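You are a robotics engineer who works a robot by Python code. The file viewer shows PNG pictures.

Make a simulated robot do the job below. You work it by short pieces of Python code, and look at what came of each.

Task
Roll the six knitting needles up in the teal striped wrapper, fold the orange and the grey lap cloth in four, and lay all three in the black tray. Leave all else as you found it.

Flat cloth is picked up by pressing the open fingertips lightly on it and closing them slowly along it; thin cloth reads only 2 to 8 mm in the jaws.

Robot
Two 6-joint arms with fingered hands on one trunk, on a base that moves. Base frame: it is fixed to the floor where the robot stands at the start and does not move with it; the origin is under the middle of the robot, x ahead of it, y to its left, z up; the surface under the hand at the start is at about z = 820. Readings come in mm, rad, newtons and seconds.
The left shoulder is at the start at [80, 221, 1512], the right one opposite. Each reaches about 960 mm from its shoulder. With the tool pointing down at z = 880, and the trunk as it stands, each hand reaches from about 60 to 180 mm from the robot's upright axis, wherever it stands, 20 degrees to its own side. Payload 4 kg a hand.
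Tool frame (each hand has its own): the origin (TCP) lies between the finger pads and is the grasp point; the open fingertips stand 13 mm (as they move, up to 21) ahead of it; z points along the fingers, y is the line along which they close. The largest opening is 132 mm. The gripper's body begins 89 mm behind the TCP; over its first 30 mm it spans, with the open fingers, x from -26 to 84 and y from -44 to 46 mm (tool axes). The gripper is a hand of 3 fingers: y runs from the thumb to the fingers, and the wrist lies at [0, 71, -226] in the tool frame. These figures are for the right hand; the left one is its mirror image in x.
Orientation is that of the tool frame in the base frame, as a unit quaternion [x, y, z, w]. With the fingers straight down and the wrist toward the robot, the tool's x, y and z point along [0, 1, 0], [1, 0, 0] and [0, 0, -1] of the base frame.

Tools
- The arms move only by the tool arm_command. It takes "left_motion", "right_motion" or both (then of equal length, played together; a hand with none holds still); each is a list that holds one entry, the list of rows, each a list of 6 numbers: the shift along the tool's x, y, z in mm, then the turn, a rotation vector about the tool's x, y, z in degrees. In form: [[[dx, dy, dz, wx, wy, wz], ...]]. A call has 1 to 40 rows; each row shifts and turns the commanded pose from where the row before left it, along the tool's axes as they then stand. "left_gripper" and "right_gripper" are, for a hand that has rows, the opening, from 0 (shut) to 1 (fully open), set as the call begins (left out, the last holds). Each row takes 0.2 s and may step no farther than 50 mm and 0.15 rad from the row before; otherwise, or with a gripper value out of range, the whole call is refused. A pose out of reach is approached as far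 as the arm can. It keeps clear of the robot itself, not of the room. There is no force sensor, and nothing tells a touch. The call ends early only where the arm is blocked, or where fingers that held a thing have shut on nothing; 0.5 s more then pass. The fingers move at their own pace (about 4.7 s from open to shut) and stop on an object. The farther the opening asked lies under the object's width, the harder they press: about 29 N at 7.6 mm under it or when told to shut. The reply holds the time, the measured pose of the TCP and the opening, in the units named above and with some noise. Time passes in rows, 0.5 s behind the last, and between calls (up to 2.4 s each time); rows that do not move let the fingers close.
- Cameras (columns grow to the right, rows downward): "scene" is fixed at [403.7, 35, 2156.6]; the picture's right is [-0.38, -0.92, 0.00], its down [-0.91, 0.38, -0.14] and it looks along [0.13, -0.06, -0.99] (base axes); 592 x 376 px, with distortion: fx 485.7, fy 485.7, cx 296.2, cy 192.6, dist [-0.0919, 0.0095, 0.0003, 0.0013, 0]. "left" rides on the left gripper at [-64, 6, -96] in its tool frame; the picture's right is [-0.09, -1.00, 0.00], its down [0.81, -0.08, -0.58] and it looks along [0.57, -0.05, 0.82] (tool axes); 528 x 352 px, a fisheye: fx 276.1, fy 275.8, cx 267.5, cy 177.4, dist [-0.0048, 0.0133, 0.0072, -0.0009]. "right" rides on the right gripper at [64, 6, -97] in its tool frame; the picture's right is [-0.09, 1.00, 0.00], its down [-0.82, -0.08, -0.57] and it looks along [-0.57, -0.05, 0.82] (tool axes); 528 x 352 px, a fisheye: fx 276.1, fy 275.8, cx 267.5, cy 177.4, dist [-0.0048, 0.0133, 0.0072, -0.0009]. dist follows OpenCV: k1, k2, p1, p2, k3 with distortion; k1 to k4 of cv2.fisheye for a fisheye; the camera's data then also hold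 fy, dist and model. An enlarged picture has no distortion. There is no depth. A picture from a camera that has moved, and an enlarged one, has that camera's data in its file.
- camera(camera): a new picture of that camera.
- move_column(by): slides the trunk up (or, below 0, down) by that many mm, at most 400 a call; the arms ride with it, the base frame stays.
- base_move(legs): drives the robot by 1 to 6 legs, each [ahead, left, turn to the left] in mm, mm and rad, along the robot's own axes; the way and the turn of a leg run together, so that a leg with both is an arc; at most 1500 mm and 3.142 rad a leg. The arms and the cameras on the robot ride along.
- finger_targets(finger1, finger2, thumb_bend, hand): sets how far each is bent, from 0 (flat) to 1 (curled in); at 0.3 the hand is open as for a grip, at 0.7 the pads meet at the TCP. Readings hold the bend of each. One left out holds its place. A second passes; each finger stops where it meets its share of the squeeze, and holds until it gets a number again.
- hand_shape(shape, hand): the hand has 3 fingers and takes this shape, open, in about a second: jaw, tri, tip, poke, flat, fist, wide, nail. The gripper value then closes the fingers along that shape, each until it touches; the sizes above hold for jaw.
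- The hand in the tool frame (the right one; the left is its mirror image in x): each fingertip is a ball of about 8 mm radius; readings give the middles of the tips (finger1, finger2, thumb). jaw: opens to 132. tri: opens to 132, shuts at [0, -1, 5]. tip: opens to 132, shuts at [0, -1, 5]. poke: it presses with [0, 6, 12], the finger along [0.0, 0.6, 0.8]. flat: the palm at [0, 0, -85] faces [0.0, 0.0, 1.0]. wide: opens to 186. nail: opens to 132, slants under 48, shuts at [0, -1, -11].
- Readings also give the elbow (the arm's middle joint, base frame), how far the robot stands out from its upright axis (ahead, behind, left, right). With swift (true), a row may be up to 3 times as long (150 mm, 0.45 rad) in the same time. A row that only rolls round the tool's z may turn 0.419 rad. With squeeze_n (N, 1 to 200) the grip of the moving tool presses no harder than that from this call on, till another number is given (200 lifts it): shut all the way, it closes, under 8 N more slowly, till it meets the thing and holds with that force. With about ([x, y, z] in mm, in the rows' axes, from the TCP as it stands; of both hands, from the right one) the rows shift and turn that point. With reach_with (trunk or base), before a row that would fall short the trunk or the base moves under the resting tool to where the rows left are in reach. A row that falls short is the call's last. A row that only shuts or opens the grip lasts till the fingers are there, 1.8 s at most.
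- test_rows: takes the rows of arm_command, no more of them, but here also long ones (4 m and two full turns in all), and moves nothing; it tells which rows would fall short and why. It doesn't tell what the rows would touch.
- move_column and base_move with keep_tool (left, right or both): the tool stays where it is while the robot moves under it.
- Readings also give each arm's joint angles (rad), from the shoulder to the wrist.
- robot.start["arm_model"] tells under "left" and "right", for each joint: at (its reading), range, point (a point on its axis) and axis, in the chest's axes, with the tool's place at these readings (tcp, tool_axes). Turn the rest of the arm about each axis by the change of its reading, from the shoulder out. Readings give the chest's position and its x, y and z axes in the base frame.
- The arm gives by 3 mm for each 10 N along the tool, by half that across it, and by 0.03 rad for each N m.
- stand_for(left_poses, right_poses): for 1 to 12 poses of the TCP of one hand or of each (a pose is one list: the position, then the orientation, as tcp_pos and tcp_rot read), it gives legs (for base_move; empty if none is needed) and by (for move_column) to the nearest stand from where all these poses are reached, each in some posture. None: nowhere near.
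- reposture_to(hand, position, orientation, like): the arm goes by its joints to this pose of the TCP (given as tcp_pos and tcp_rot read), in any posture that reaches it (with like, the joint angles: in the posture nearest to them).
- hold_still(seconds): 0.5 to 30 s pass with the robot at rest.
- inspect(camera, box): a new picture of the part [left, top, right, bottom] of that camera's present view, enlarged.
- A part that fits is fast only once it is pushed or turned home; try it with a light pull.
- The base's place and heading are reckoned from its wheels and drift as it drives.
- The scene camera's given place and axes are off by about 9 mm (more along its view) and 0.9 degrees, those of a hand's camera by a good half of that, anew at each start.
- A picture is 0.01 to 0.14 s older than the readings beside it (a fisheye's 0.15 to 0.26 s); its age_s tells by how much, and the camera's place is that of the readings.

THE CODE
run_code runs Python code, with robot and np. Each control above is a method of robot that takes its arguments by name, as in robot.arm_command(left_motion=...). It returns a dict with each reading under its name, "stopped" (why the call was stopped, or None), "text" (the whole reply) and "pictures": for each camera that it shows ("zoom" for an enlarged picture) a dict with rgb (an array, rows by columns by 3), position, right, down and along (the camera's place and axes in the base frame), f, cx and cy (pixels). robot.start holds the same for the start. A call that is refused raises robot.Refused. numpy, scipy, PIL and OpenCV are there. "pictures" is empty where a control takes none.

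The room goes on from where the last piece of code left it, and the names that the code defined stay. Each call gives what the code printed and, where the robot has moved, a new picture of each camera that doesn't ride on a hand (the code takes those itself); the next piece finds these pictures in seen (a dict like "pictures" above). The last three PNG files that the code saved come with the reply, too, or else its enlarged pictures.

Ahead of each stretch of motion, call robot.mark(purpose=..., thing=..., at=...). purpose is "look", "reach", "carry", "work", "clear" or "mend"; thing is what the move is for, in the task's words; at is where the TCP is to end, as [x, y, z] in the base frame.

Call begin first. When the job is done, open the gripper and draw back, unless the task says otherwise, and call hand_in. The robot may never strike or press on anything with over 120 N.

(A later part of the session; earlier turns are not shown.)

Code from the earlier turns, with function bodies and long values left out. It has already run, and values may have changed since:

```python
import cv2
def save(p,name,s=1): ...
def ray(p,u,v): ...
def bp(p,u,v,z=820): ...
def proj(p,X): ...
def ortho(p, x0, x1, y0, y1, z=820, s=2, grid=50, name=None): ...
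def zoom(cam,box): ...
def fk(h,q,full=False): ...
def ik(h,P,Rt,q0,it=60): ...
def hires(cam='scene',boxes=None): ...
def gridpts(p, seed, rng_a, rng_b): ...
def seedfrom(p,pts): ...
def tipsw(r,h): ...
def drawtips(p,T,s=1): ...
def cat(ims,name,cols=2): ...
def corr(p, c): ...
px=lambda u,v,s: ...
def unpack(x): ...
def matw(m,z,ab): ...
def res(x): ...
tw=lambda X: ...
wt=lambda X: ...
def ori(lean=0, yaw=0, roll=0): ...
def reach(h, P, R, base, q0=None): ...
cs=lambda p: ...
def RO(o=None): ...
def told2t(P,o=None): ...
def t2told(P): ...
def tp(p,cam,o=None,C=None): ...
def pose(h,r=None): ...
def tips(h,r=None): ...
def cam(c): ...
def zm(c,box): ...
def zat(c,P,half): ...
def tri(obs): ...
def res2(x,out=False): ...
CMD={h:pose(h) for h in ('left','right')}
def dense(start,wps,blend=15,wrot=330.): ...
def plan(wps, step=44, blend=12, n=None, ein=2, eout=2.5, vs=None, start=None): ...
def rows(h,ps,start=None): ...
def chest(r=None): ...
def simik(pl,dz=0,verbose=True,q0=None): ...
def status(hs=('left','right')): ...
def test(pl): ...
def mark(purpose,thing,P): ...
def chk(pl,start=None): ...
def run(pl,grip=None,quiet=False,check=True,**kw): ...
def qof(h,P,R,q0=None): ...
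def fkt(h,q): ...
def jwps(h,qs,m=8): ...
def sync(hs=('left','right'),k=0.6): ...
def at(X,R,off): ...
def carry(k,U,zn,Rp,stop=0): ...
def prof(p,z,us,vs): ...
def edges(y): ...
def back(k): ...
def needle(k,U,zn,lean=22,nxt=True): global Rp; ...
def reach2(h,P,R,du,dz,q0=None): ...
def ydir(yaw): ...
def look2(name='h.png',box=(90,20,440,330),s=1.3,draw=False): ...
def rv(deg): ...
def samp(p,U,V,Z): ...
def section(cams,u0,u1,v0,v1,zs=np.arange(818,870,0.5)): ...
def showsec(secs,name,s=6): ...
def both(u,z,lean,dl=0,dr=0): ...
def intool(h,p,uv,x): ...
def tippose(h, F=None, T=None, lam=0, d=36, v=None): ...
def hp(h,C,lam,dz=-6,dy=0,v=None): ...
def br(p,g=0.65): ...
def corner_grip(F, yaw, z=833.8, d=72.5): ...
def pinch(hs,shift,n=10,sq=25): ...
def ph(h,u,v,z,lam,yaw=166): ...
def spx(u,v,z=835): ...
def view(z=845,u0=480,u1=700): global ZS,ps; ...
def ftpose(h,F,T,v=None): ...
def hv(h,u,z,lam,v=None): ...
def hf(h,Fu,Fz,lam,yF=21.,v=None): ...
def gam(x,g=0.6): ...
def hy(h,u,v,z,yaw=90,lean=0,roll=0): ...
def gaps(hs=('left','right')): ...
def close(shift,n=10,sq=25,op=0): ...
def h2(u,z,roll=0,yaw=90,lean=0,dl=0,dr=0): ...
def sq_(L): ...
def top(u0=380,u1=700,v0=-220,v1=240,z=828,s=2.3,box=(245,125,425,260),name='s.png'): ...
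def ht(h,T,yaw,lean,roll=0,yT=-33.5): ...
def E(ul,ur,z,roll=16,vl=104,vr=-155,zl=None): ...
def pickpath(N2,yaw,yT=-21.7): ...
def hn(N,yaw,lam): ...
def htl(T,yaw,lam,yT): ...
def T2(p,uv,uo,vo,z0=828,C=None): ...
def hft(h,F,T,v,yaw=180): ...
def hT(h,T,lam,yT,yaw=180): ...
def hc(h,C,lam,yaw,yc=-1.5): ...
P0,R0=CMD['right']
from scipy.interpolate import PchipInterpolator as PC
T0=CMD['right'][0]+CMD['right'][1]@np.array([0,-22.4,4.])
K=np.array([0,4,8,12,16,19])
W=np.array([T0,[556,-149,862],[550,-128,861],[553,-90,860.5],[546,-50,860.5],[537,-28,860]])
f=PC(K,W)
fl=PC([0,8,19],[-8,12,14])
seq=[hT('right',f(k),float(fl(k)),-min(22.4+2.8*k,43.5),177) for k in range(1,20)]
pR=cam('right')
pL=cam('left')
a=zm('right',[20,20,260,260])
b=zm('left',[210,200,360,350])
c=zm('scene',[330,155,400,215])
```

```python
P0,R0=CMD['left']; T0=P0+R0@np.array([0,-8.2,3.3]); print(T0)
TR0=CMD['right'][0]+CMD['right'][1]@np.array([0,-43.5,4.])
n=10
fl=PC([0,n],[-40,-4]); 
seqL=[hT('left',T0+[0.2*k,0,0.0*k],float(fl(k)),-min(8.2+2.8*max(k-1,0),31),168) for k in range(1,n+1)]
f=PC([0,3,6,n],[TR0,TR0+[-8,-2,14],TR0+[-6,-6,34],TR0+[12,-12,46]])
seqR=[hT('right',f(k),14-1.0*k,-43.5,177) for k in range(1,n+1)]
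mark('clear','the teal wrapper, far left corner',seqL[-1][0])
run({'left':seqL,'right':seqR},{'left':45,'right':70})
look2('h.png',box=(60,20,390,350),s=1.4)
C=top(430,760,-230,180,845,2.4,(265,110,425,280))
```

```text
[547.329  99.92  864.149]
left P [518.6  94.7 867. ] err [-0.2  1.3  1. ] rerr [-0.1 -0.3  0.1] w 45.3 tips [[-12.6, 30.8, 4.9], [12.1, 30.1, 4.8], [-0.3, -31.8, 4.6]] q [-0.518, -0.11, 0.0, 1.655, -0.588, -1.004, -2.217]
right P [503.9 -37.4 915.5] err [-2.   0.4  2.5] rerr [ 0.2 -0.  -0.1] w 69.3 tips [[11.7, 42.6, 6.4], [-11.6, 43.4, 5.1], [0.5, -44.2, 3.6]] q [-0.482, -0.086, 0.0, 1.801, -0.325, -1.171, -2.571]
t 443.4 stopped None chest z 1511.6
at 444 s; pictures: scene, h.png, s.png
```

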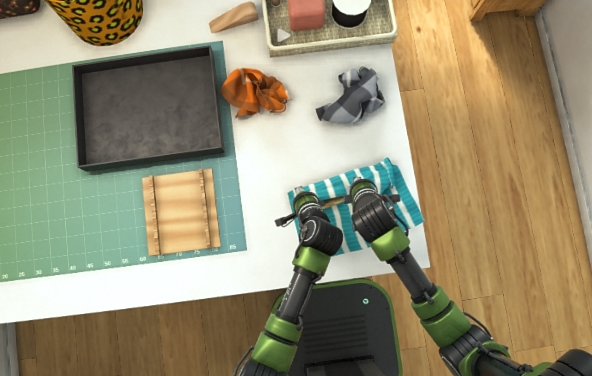

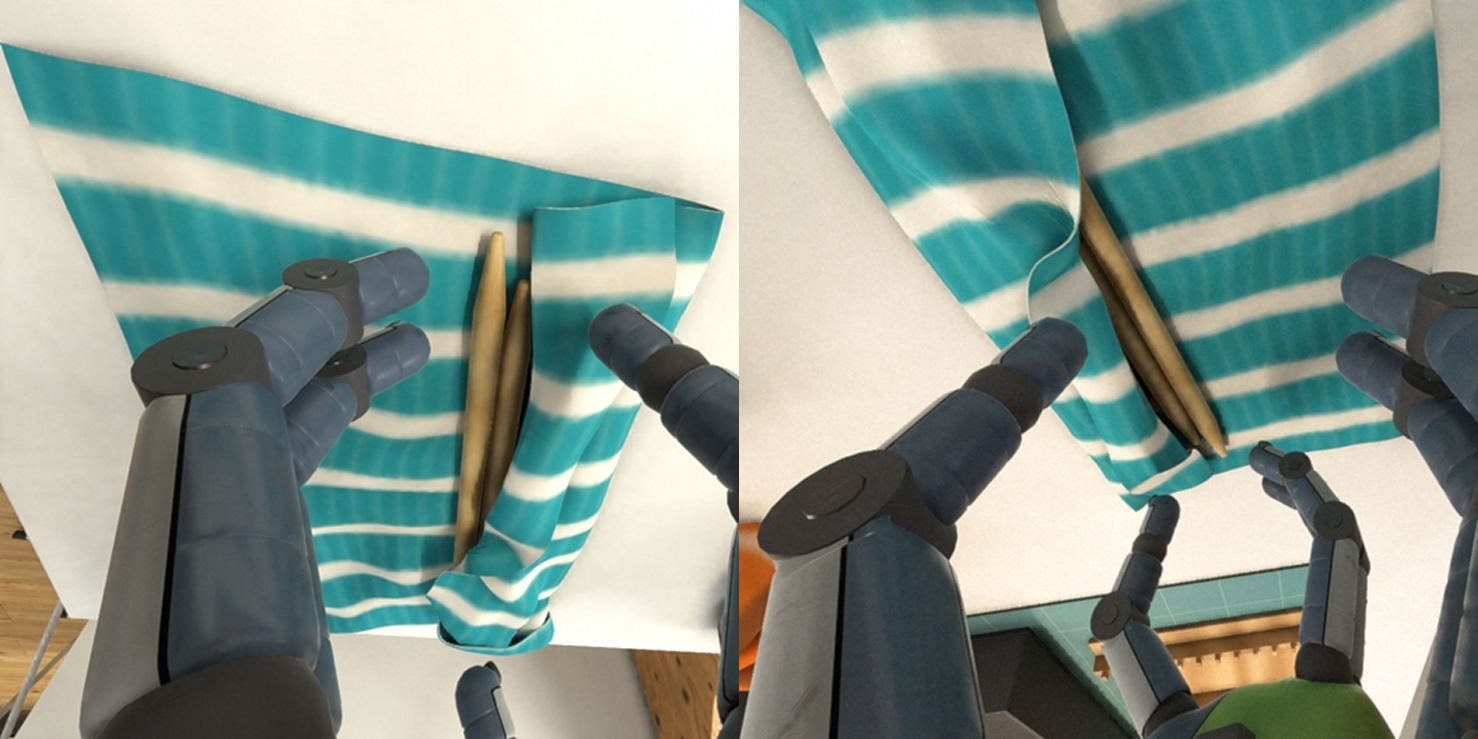

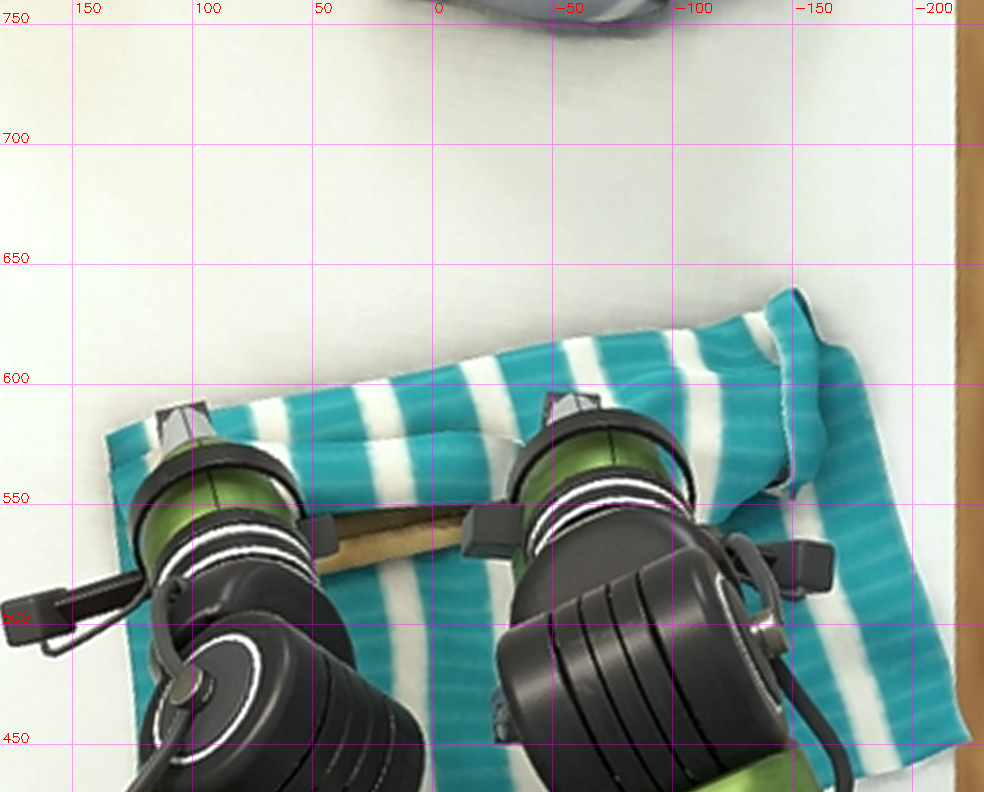

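```python
a=zm('left',[285,85,395,195]); b=zm('left',[250,170,380,300]); c=zm('right',[200,175,290,265])
cat([a['rgb'],b['rgb'],c['rgb']],'z.png',3)
print(tips('left'), a['position'])
```

```text
[[486.269 100.675 859.805]
 [492.107  76.666 860.038]
 [549.867 101.706 864.752]] [485.128 151.242 963.126]
at 444 s; pictures: z.png
```

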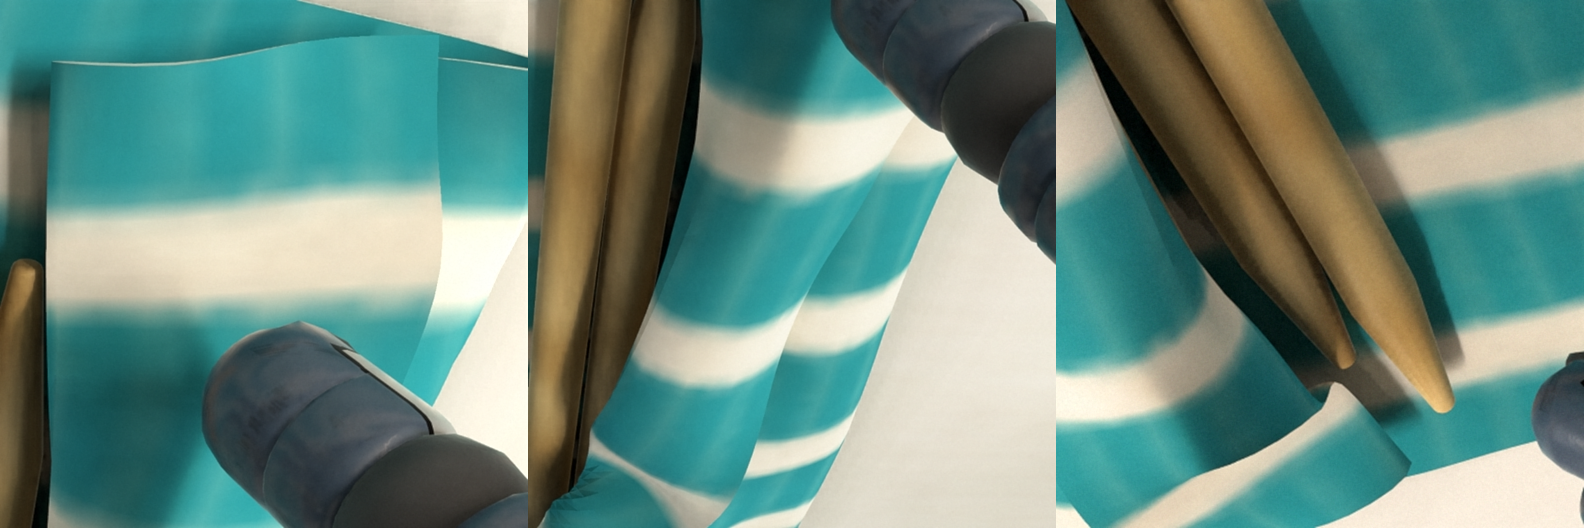

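```python
a=zm('left',[250,100,430,330]); c=zm('right',[130,90,290,280]); c2=zm('right',[190,200,260,270])
print(a['rgb'].shape,c['rgb'].shape)
def grid(im,s=1.8,st=50):
    im=cv2.resize(np.array(im).astype(np.uint8),None,fx=s,fy=s,interpolation=cv2.INTER_CUBIC)
    for x in range(0,int(im.shape[1]/s),st):
        cv2.line(im,(int(x*s),0),(int(x*s),8),(255,0,0),1); cv2.putText(im,str(x),(int(x*s)+2,20),0,0.45,(255,0,0),1)
    for y in range(0,int(im.shape[0]/s),st):
        cv2.line(im,(0,int(y*s)),(8,int(y*s)),(255,0,0),1); cv2.putText(im,str(y),(10,int(y*s)+5),0,0.45,(255,0,0),1)
    return im
cat([grid(a['rgb'],2),grid(c['rgb'],2)],'z.png',2)
```

```text
(528, 528, 3) (528, 528, 3)
at 444 s; pictures: none, as the robot has not moved
```

```python
cat([grid(a['rgb'],1.7),grid(c['rgb'],1.7)],'z2.png',2)
```

```text
at 444 s; pictures: z2.png
```

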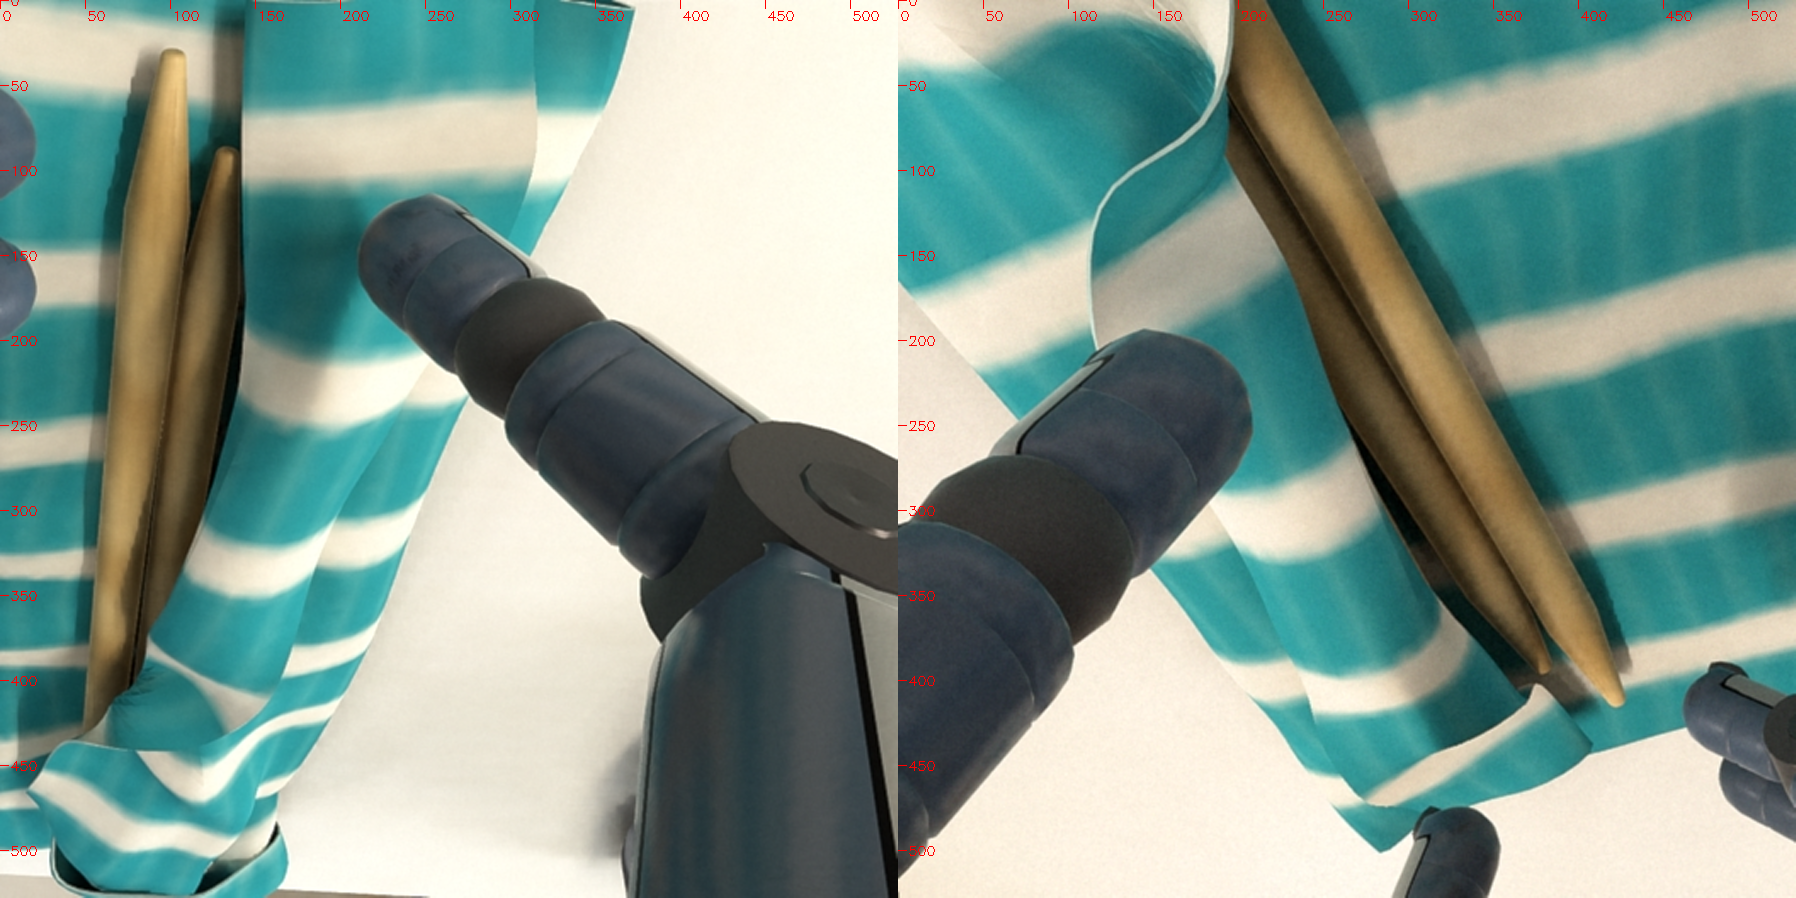

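```python
def tt_(la,rc,nm): 
    r=tri([(a,(la[0]/1.7,la[1]/1.7)),(c,((rc[0]-898)/1.7,rc[1]/1.7))]); print(nm,r[0].round(1),round(float(r[1][0]),1))
tt_((535,90),(1375,806),'edge s1 outer'); tt_((535,168),(1362,796),'edge s1 inner')
tt_((425,350),(1318,716),'edge s2 outer'); tt_((405,390),(1305,685),'edge s2 inner')
tt_((336,520),(1243,548),'edge s3 outer'); tt_((318,565),(1210,500),'edge s3 inner')
tt_((268,700),(1092,315),'edge s4 outer'); tt_((230,735),(1092,270),'edge s4 inner')
tt_((242,120),(1550,698),'crease s1 outer'); tt_((242,185),(1535,684),'crease s1 inner')
tt_((172,52),(1618,705),'N1 tip'); tt_((228,150),(1546,672),'N2 tip')
tt_((240,335),(1470,640),'apex s2 outer'); tt_((238,395),(1442,600),'apex s2 inner')
tt_((203,528),(1380,500),'apex s3 outer'); tt_((185,568),(1355,440),'apex s3 inner')
tt_((150,640),(1283,258),'apex s4 outer')
tt_((635,8),(1380,850),'corner far')
```

```text
edge s1 outer [573.8 119.6 834.4] 3.2
edge s1 inner [575.  109.1 840.6] 1.2
edge s2 outer [572.3  73.1 847.2] 2.4
edge s2 inner [572.5  63.7 847.5] 2.0
edge s3 outer [573.7  27.3 847.7] 0.9
edge s3 inner [574.8  14.4 849.3] 0.9
edge s4 outer [577.4 -26.8 855.9] 0.1
edge s4 inner [571.4 -36.  860.3] 0.7
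crease s1 outer [529.   99.5 829.1] 1.9
crease s1 inner [531.3  89.8 833.4] 1.2
N1 tip [514.1 107.1 827.8] 1.9
N2 tip [528.9  92.9 827.4] 1.6
apex s2 outer [539.6  64.6 841.9] 1.7
apex s2 inner [543.1  51.8 843.1] 0.9
apex s3 outer [546.3  20.5 849.1] 0.9
apex s3 inner [547.    7.1 849. ] 1.0
apex s4 outer [549.8 -26.  844.7] 0.9
corner far [578.7 136.1 835.7] 1.2
at 444 s; pictures: none, as the robot has not moved
```

```python
T0=CMD['left'][0]+CMD['left'][1]@np.array([0,-31,4.])
def tl(T,lam=0): return hT('left',T,lam,-35,168)
wl=[tl((560,80,884),-2),tl((584,-25,886)),tl((588,-64,872)),tl((578,-54,857.5))]
Pr,Rr=CMD['right']
wr=[hy('right',490,-100,915,180,2),hy('right',478,-165,900,182,0),hy('right',474,-172,890,183,0),hy('right',472,-174,885,183,0)]
mark('work','the teal wrapper, smoothing the flap',tl((512,108,841))[0])
pl=plan({'left':wl,'right':wr},step=34,blend=8,vs=[1,1,0.6,0.4])
print(len(pl['left']))
run(pl,{'left':54,'right':44})
look2('h.png',box=(60,20,390,350),s=1.4)
print(tips('left'))
```

```text
11
right hand would fall short row 6, 7, 9 (row 6: joint 6 at its end (1 is at the shoulder); short by 5.0 mm and 0.0 rad; no clear posture reaches the last pose from here; it does with the base 0.0 mm ahead and 100.0 to the left; it does with the tool turned by [-0.227, -0.14, 0.0] rad about the base axes; with reach_with the robot looks for a place from which the rows are in reach)
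Traceback (most recent call last):
  File "code163", line 9, in <module>
    run(pl,{'left':54,'right':44})
    ~~~^^^^^^^^^^^^^^^^^^^^^^^^^^^
  File "code16", line 11, in run
    if check and not chk(pl): raise RuntimeError('would fall short')
                              ^^^^^^^^^^^^^^^^^^^^^^^^^^^^^^^^^^^^^^
RuntimeError: would fall short
at 444 s; pictures: scene
```

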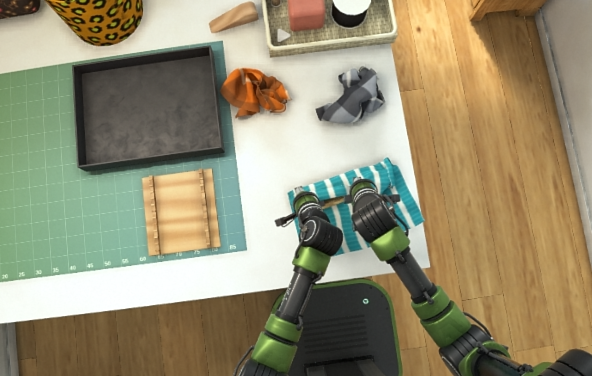

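```python
wr=[hy('right',490,-100,915,177,2),hy('right',478,-160,900,176,0),hy('right',474,-166,890,176,0),hy('right',472,-168,885,176,0)]
pl=plan({'left':wl,'right':wr},step=34,blend=8,vs=[1,1,0.6,0.4])
print(len(pl['left']))
run(pl,{'left':54,'right':44})
look2('h.png',box=(60,20,390,350),s=1.4)
print(tips('left'))
```

```text
11
left P [543.6 -61.1 862.6] err [-0.1  0.2  1.1] rerr [ 0.2 -0.3  0.2] w 53.7 tips [[-12.9, 33.2, 4.5], [12.1, 34.9, 5.6], [0.7, -36.2, 3.9]] q [-0.764, 0.239, 0.0, 1.244, -0.639, -1.136, -1.984]
right P [ 469.9 -168.1  887.3] err [-2.1 -0.1  2.3] rerr [0.3 0.4 0. ] w 43.8 tips [[12.3, 30.4, 5.7], [-12.1, 30.0, 4.7], [0.9, -31.7, 4.2]] q [-0.126, -0.311, 0.0, 1.908, -0.145, -0.918, -2.908]
t 446.2 stopped None chest z 1511.6
[[508.491 -55.479 857.954]
 [512.098 -80.272 856.77 ]
 [579.195 -54.165 858.899]]
at 446 s; pictures: scene, h.png
```

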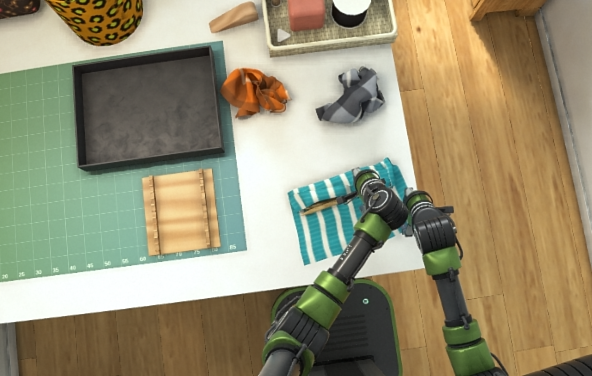

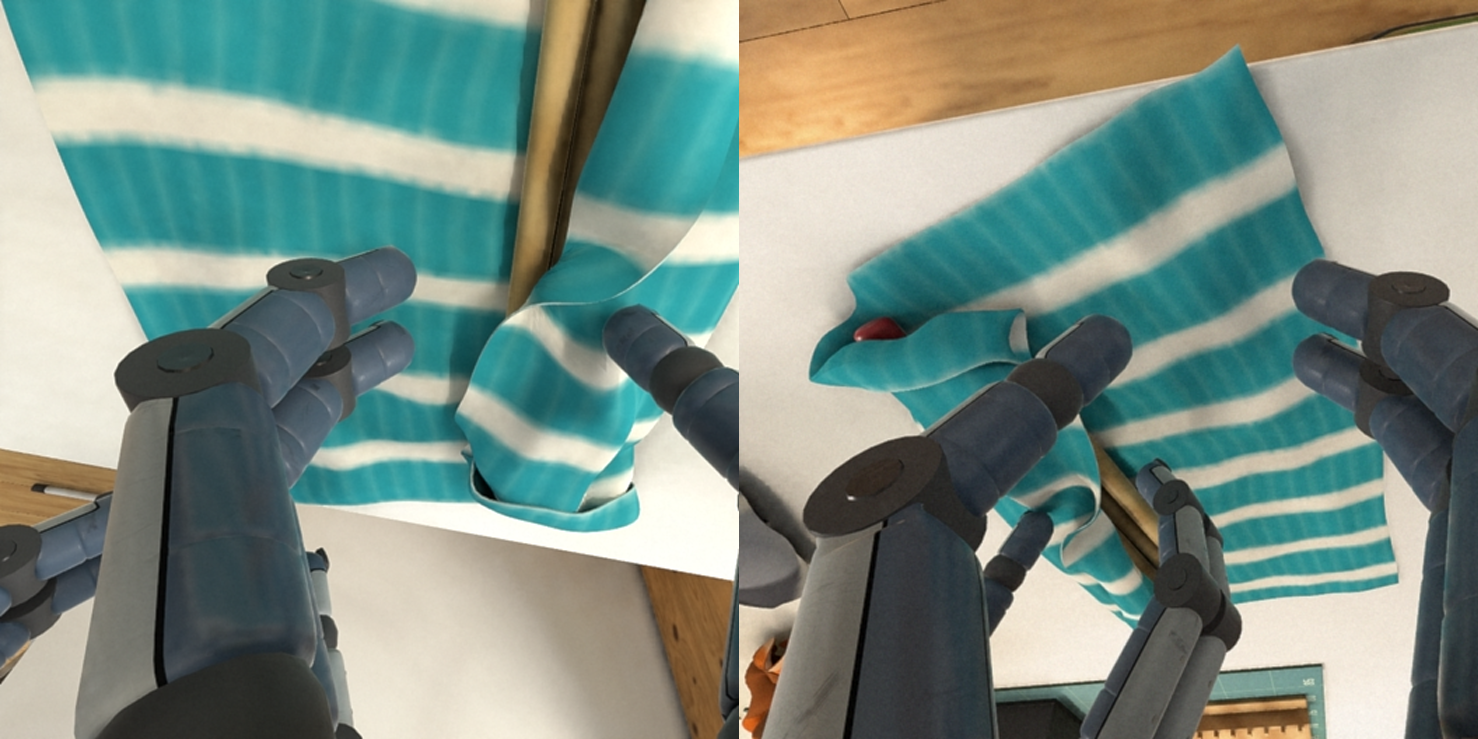

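```python
wl=[tl((572,-44,853)),tl((563,-26,852)),tl((556,12,851)),tl((548,55,848)),tl((539,86,843)),tl((526,104,840)),tl((506,108,840))]
pl=plan({'left':wl},step=13,blend=5,ein=1,eout=1.5)
print(len(pl['left']))
run(pl)
look2('h.png',box=(100,20,430,350),s=1.4)
C=top(350,700,-240,180,840,2.4,(265,130,435,300))
```

```text
16
left P [472.3 101.6 844.9] err [0.5 0.9 0.9] rerr [ 0.2 -0.3  0.2] w 53.7 tips [[-12.9, 33.2, 4.5], [12.1, 34.9, 5.6], [0.7, -36.2, 3.9]] q [-0.545, -0.185, 0.0, 1.674, -0.557, -1.018, -2.194]
t 449.9 stopped None chest z 1511.6
at 451 s; pictures: scene, h.png, s.png
```

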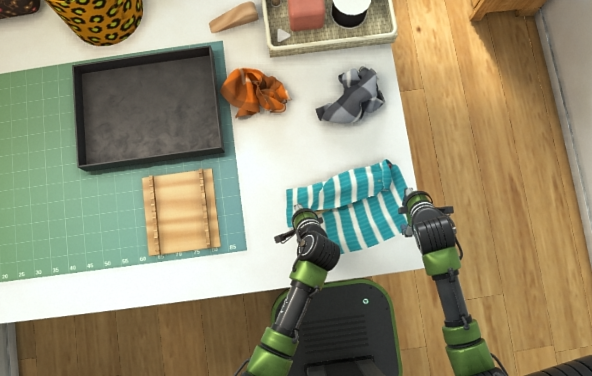

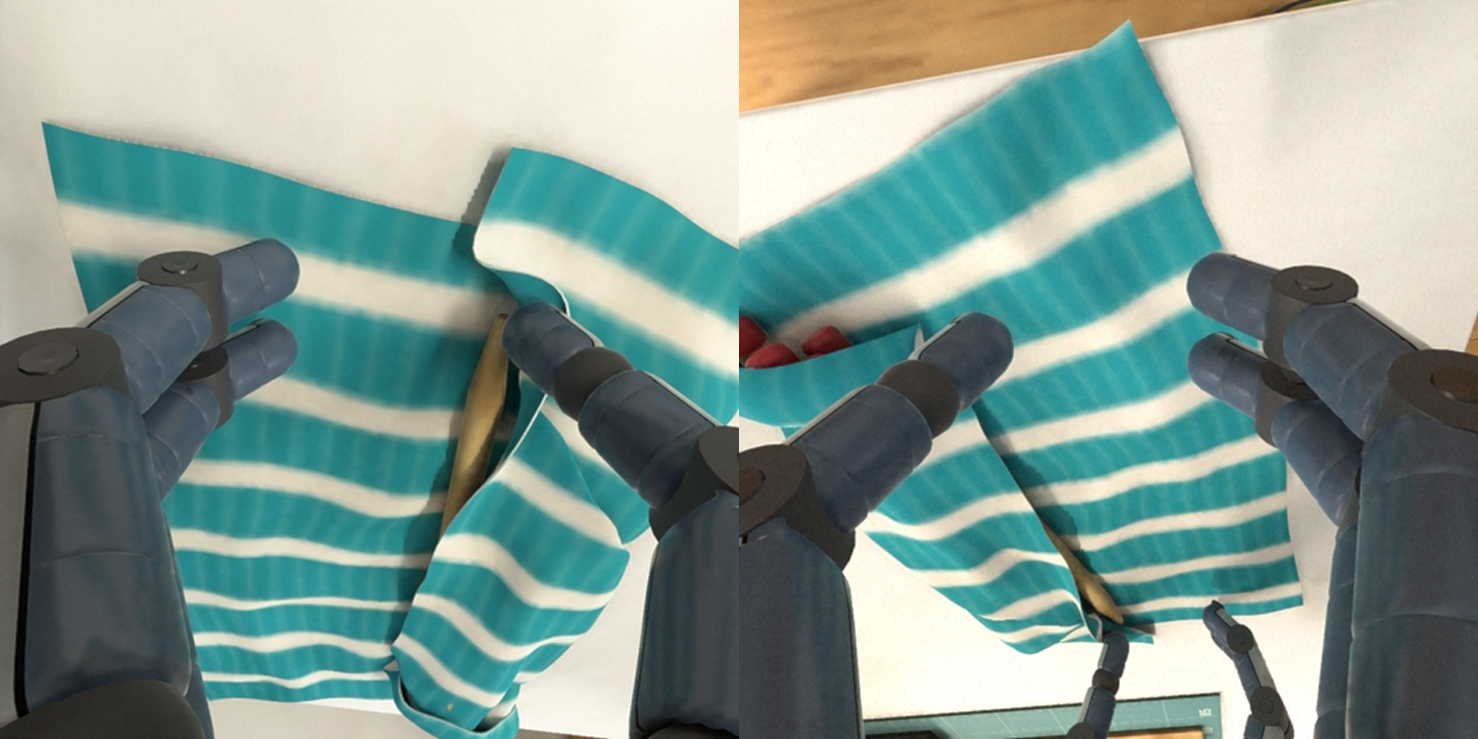

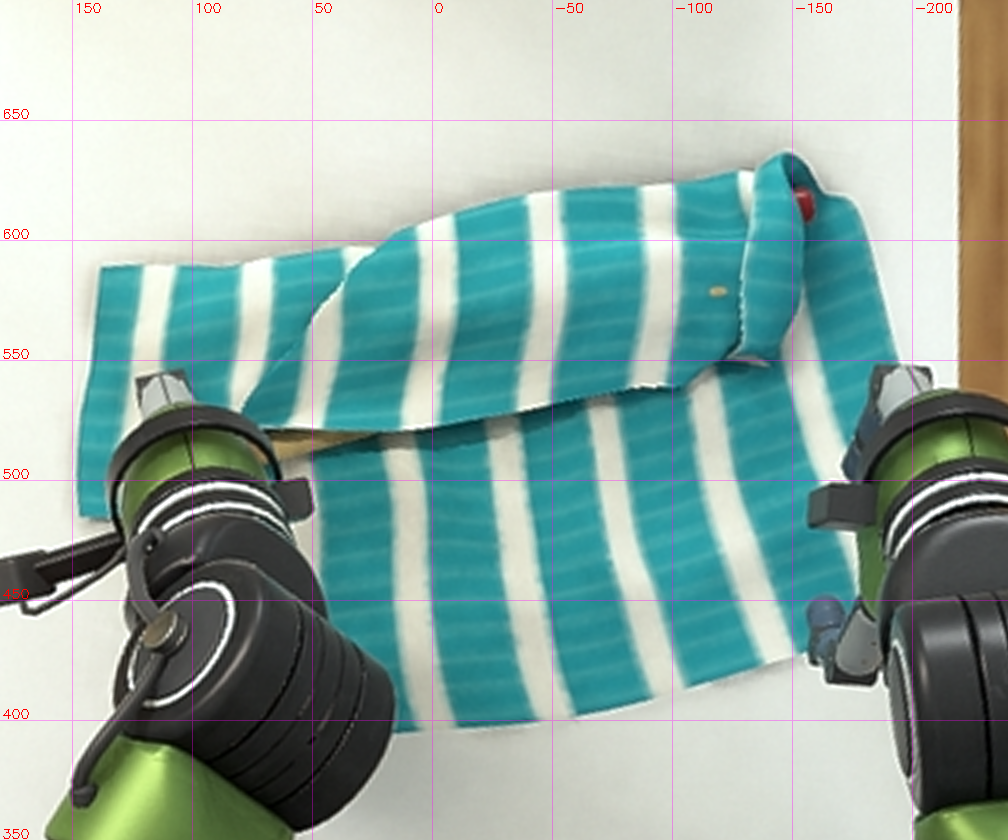

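```python
a=zm('right',[30,110,200,280]); b=zm('left',[290,60,480,250]); pR=cam('right'); pL=cam('left')
cat([a['rgb'],b['rgb']],'z.png',2); cat([pL['rgb'],pR['rgb']],'f.png',2)
print(a['position'],b['position'])
```

```text
[ 456.95  -230.407  980.275] [445.385 159.054 942.399]
at 451 s; pictures: z.png, f.png
```

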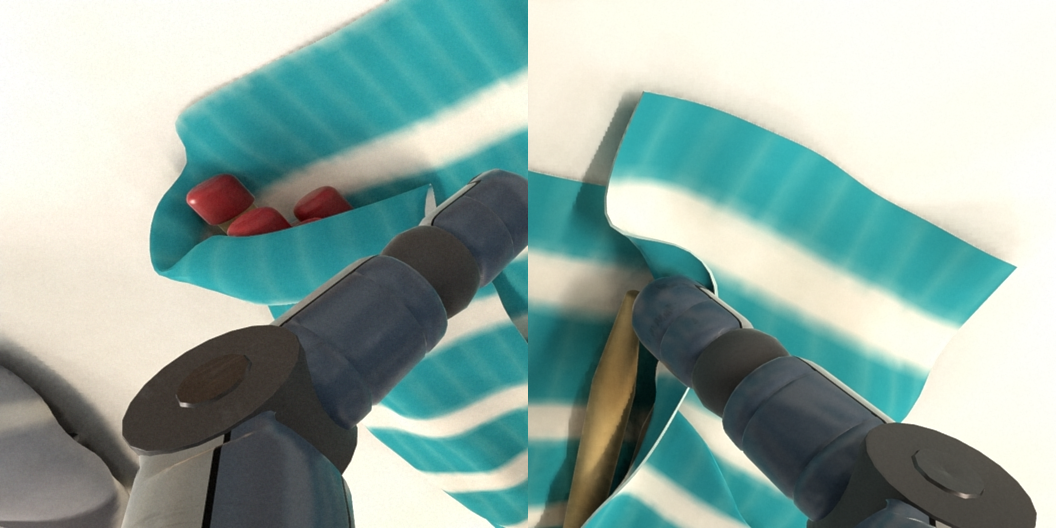

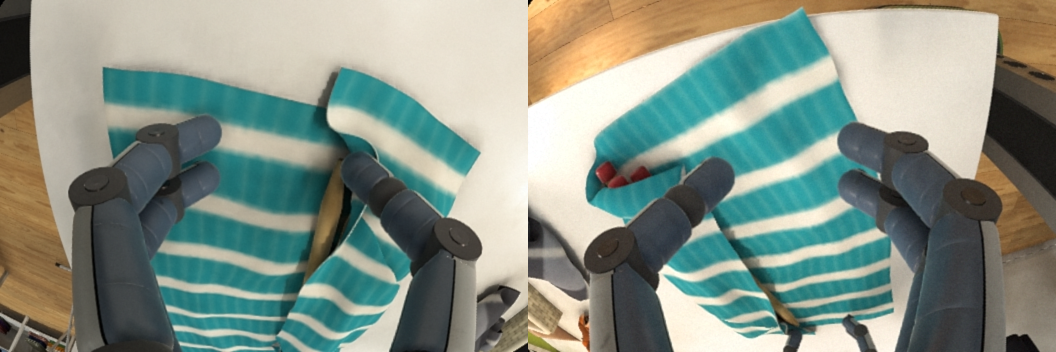

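```python
def hF(h,F,lam,yaw,yF):
    R=ori(lam,yaw); return (np.array(F,float)-R@np.array([0,yF,4.9]),R)
P0,R0=CMD['left']
wl=[(P0+[-8,-2,18],R0),hF('left',(478,55,885),-5,-169,45),hF('left',(499,-6,868),-8,-169,60),hF('left',(500,-8,846),-8,-169,60)]
wr=[hy('right',455,-150,887,177,-3),hF('right',(428,-90,875),-12,184,18),hF('right',(422,-32,855),-20,188,10),hF('right',(422,-30,842),-20,188,10)]
pl=plan({'left':wl,'right':wr},step=26,blend=8)
print(len(pl['left'])); print(chk(pl))
```

```text
10
True
at 451 s; pictures: scene
```

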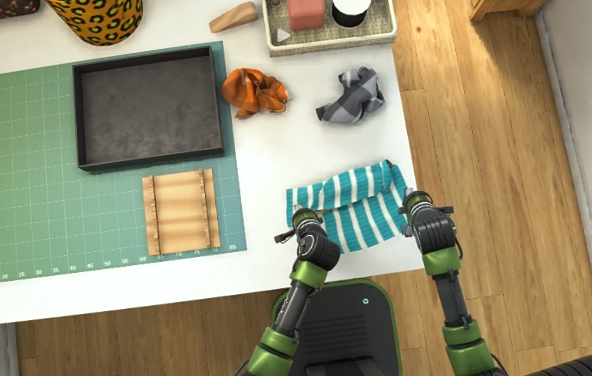

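```python
mark('reach','the teal wrapper, snugging the needles into the fold',wl[-1][0])
run(pl,{'left':104,'right':4})
print(tips('left'),tips('right'))
look2('h.png',box=(60,0,470,350),s=1.4)
C=top(350,700,-240,180,840,2.4,(265,130,435,300))
```

```text
left P [558.1   3.8 860.7] err [0.4 0.6 1.5] rerr [ 0.2 -0.3  0. ] w 104.1 tips [[-12.7, 60.3, 5.3], [12.2, 59.9, 5.3], [-0.1, -60.8, 5.0]] q [-0.686, 0.096, 0.0, 1.388, -0.752, -1.016, -1.998]
right P [427.4 -29.  852.6] err [-2.3 -0.1  2.6] rerr [0.2 0.3 0. ] w 3.3 tips [[12.1, 8.6, 4.1], [-12.4, 9.2, 5.2], [0.0, -10.1, 3.7]] q [-0.784, -0.419, 0.0, 1.768, -0.99, -0.658, -1.909]
t 453.5 stopped None chest z 1511.6
[[497.85    5.062 846.72 ]
 [502.996 -19.304 846.734]
 [617.828  15.548 864.585]] [[422.434 -41.906 845.797]
 [418.826 -17.668 844.639]
 [438.046 -27.511 852.529]]
at 453 s; pictures: scene, h.png, s.png
```

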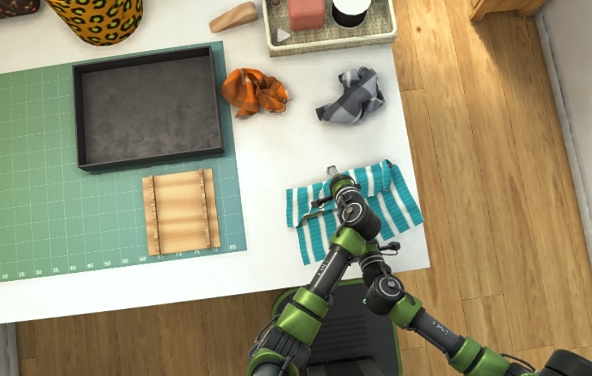

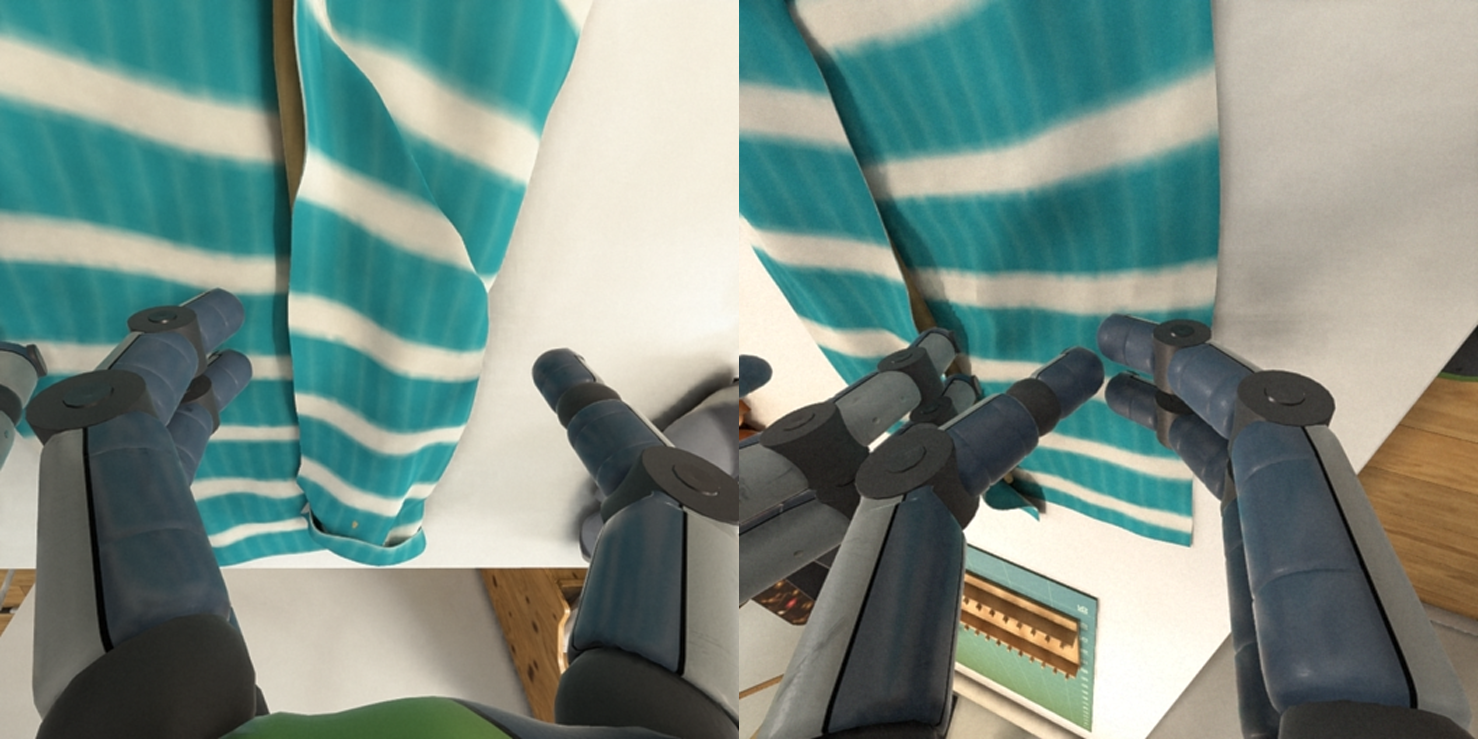

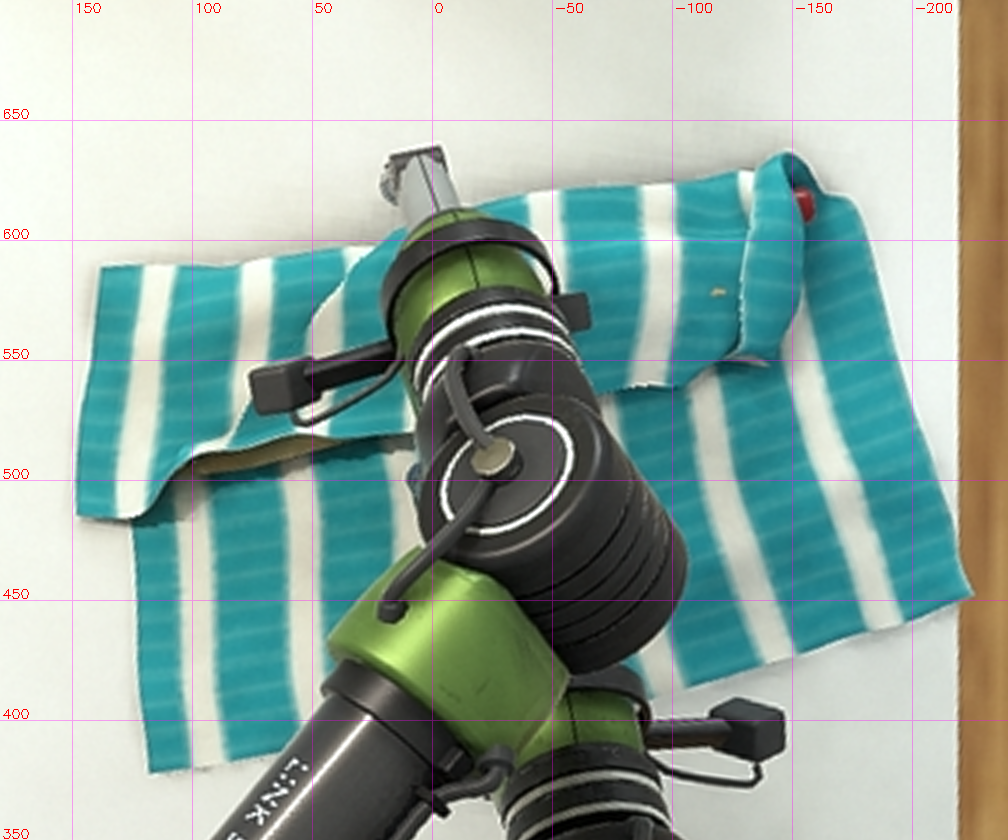

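```python
PL,RL=CMD['left']; PR,RR=CMD['right']
d=np.array([np.cos(np.radians(11)),np.sin(np.radians(11)),0])
seqL=[(PL+[0,0,-z]+d*x,RL) for z,x in [(5,0),(10,1),(13.5,3),(14.2,7),(14.2,12),(14.2,17),(14.2,22),(14.2,27),(14.2,32),(14.2,36)]]
seqR=[(PR+[0,0,-z],RR) for z in [6,12,15,16.3,16.3,16.3,16.3,16.3,16.3,16.3]]
mark('work','the teal wrapper, snugging the needles into the fold',seqL[-1][0])
run({'left':seqL,'right':seqR})
print(tips('left'),tips('right'))
look2('h.png',box=(60,0,470,350),s=1.4)
C=top(350,700,-240,180,840,2.4,(265,130,435,300))
```

```text
left P [593.   11.2 846.8] err [0.  1.1 1.8] rerr [ 0.2 -0.3  0. ] w 104.4 tips [[-12.7, 60.3, 5.3], [12.2, 59.9, 5.3], [-0.1, -60.8, 5.0]] q [-0.621, 0.171, 0.0, 1.251, -0.754, -0.927, -2.007]
right P [427.7 -28.8 837.1] err [-2.   0.1  3.4] rerr [0.2 0.3 0. ] w 3.6 tips [[11.9, 9.9, 4.5], [-13.2, 10.4, 4.8], [-0.4, -11.1, 4.4]] q [-0.784, -0.403, 0.0, 1.71, -1.037, -0.635, -1.848]
t 455.8 stopped None chest z 1511.6
[[532.768  12.396 832.82 ]
 [537.915 -11.969 832.834]
 [652.747  22.883 850.685]] [[421.59  -41.68  829.482]
 [417.724 -16.875 829.113]
 [439.417 -26.772 836.709]]
at 456 s; pictures: scene, h.png, s.png
```

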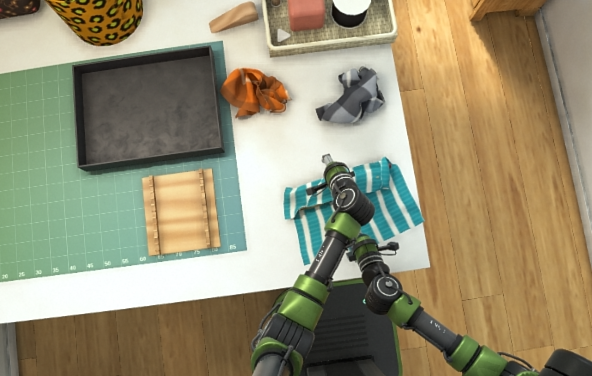

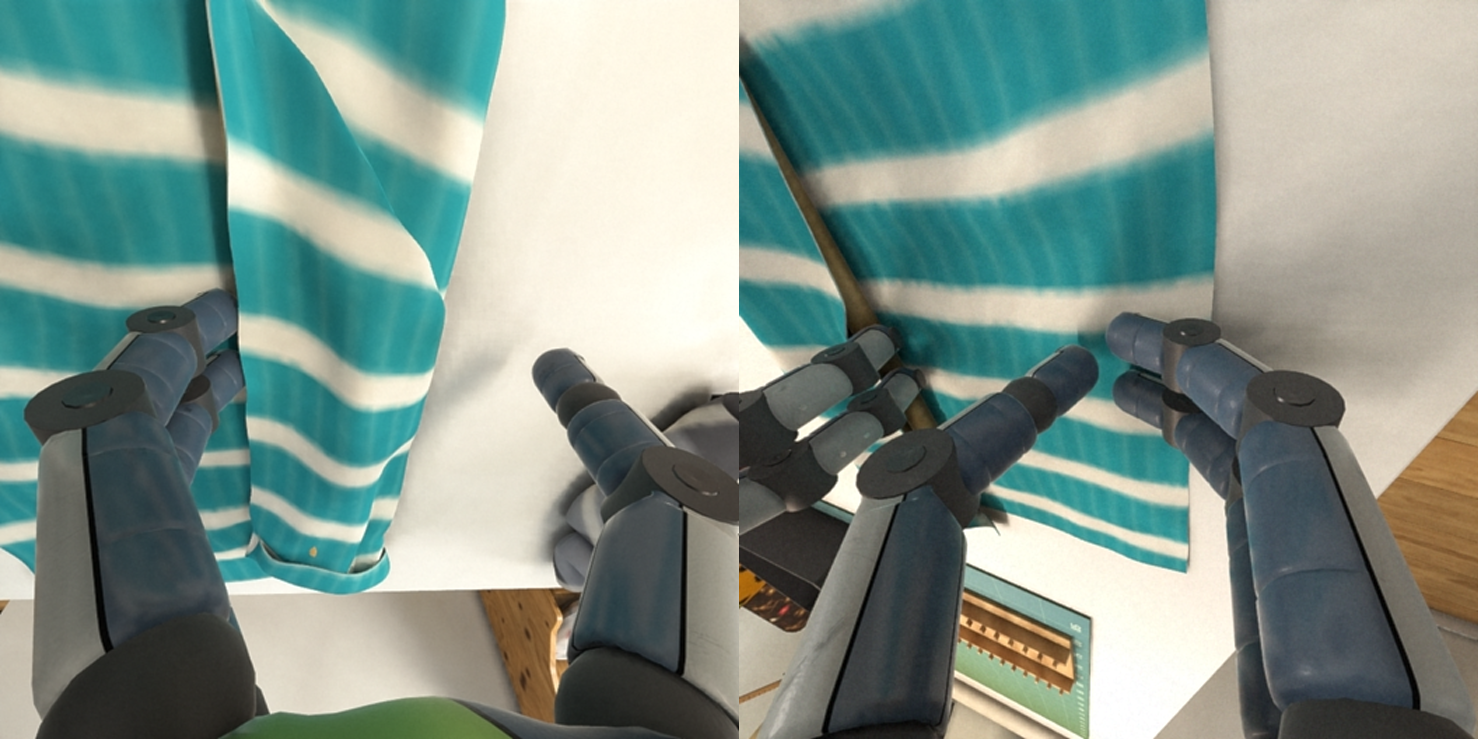

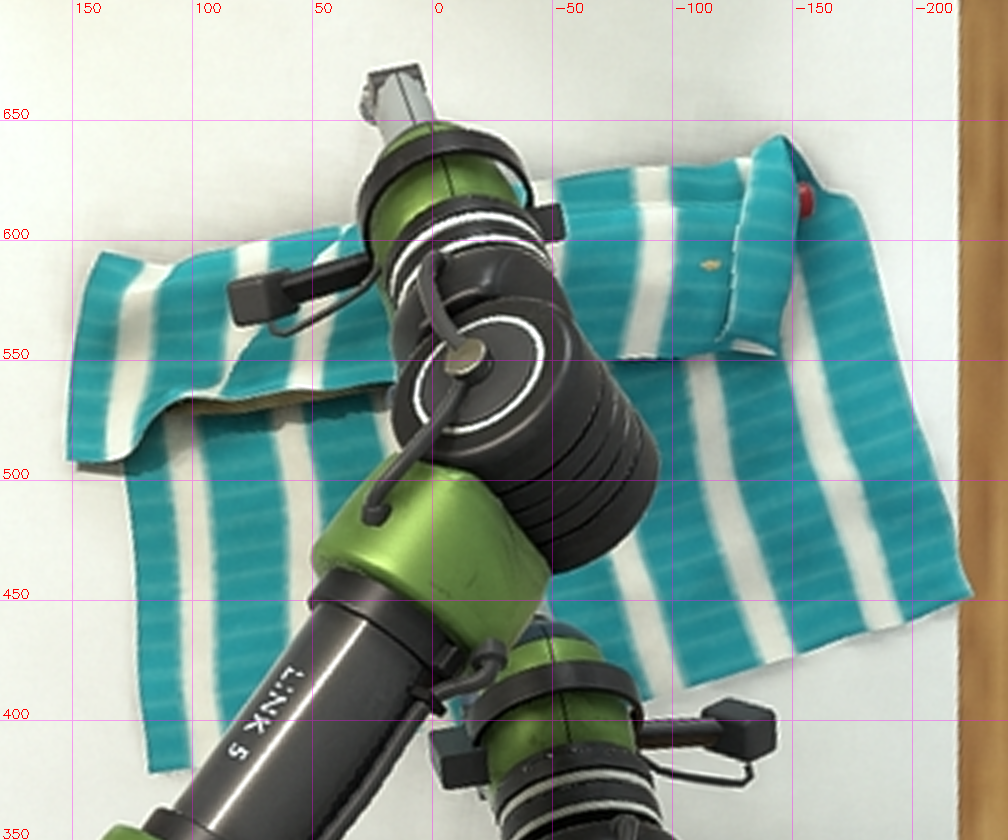

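```python
PL,RL=CMD['left']
seqL=[(PL+d*x,RL) for x in (3,7,10,11)]
mark('work','the teal wrapper, snugging the needles into the fold',seqL[-1][0])
run({'left':seqL})
look2('h.png',box=(60,0,470,350),s=1.4)
C=top(350,700,-240,180,840,2.4,(265,130,435,300))
```

```text
left P [604.3  12.8 846.5] err [0.5 0.6 1.5] rerr [ 0.2 -0.3  0. ] w 104.1 tips [[-12.7, 60.3, 5.3], [12.1, 60.7, 5.1], [-0.1, -60.8, 5.0]] q [-0.602, 0.195, 0.0, 1.218, -0.752, -0.908, -2.016]
t 457.4 stopped None chest z 1511.6
at 459 s; pictures: scene, h.png, s.png
```

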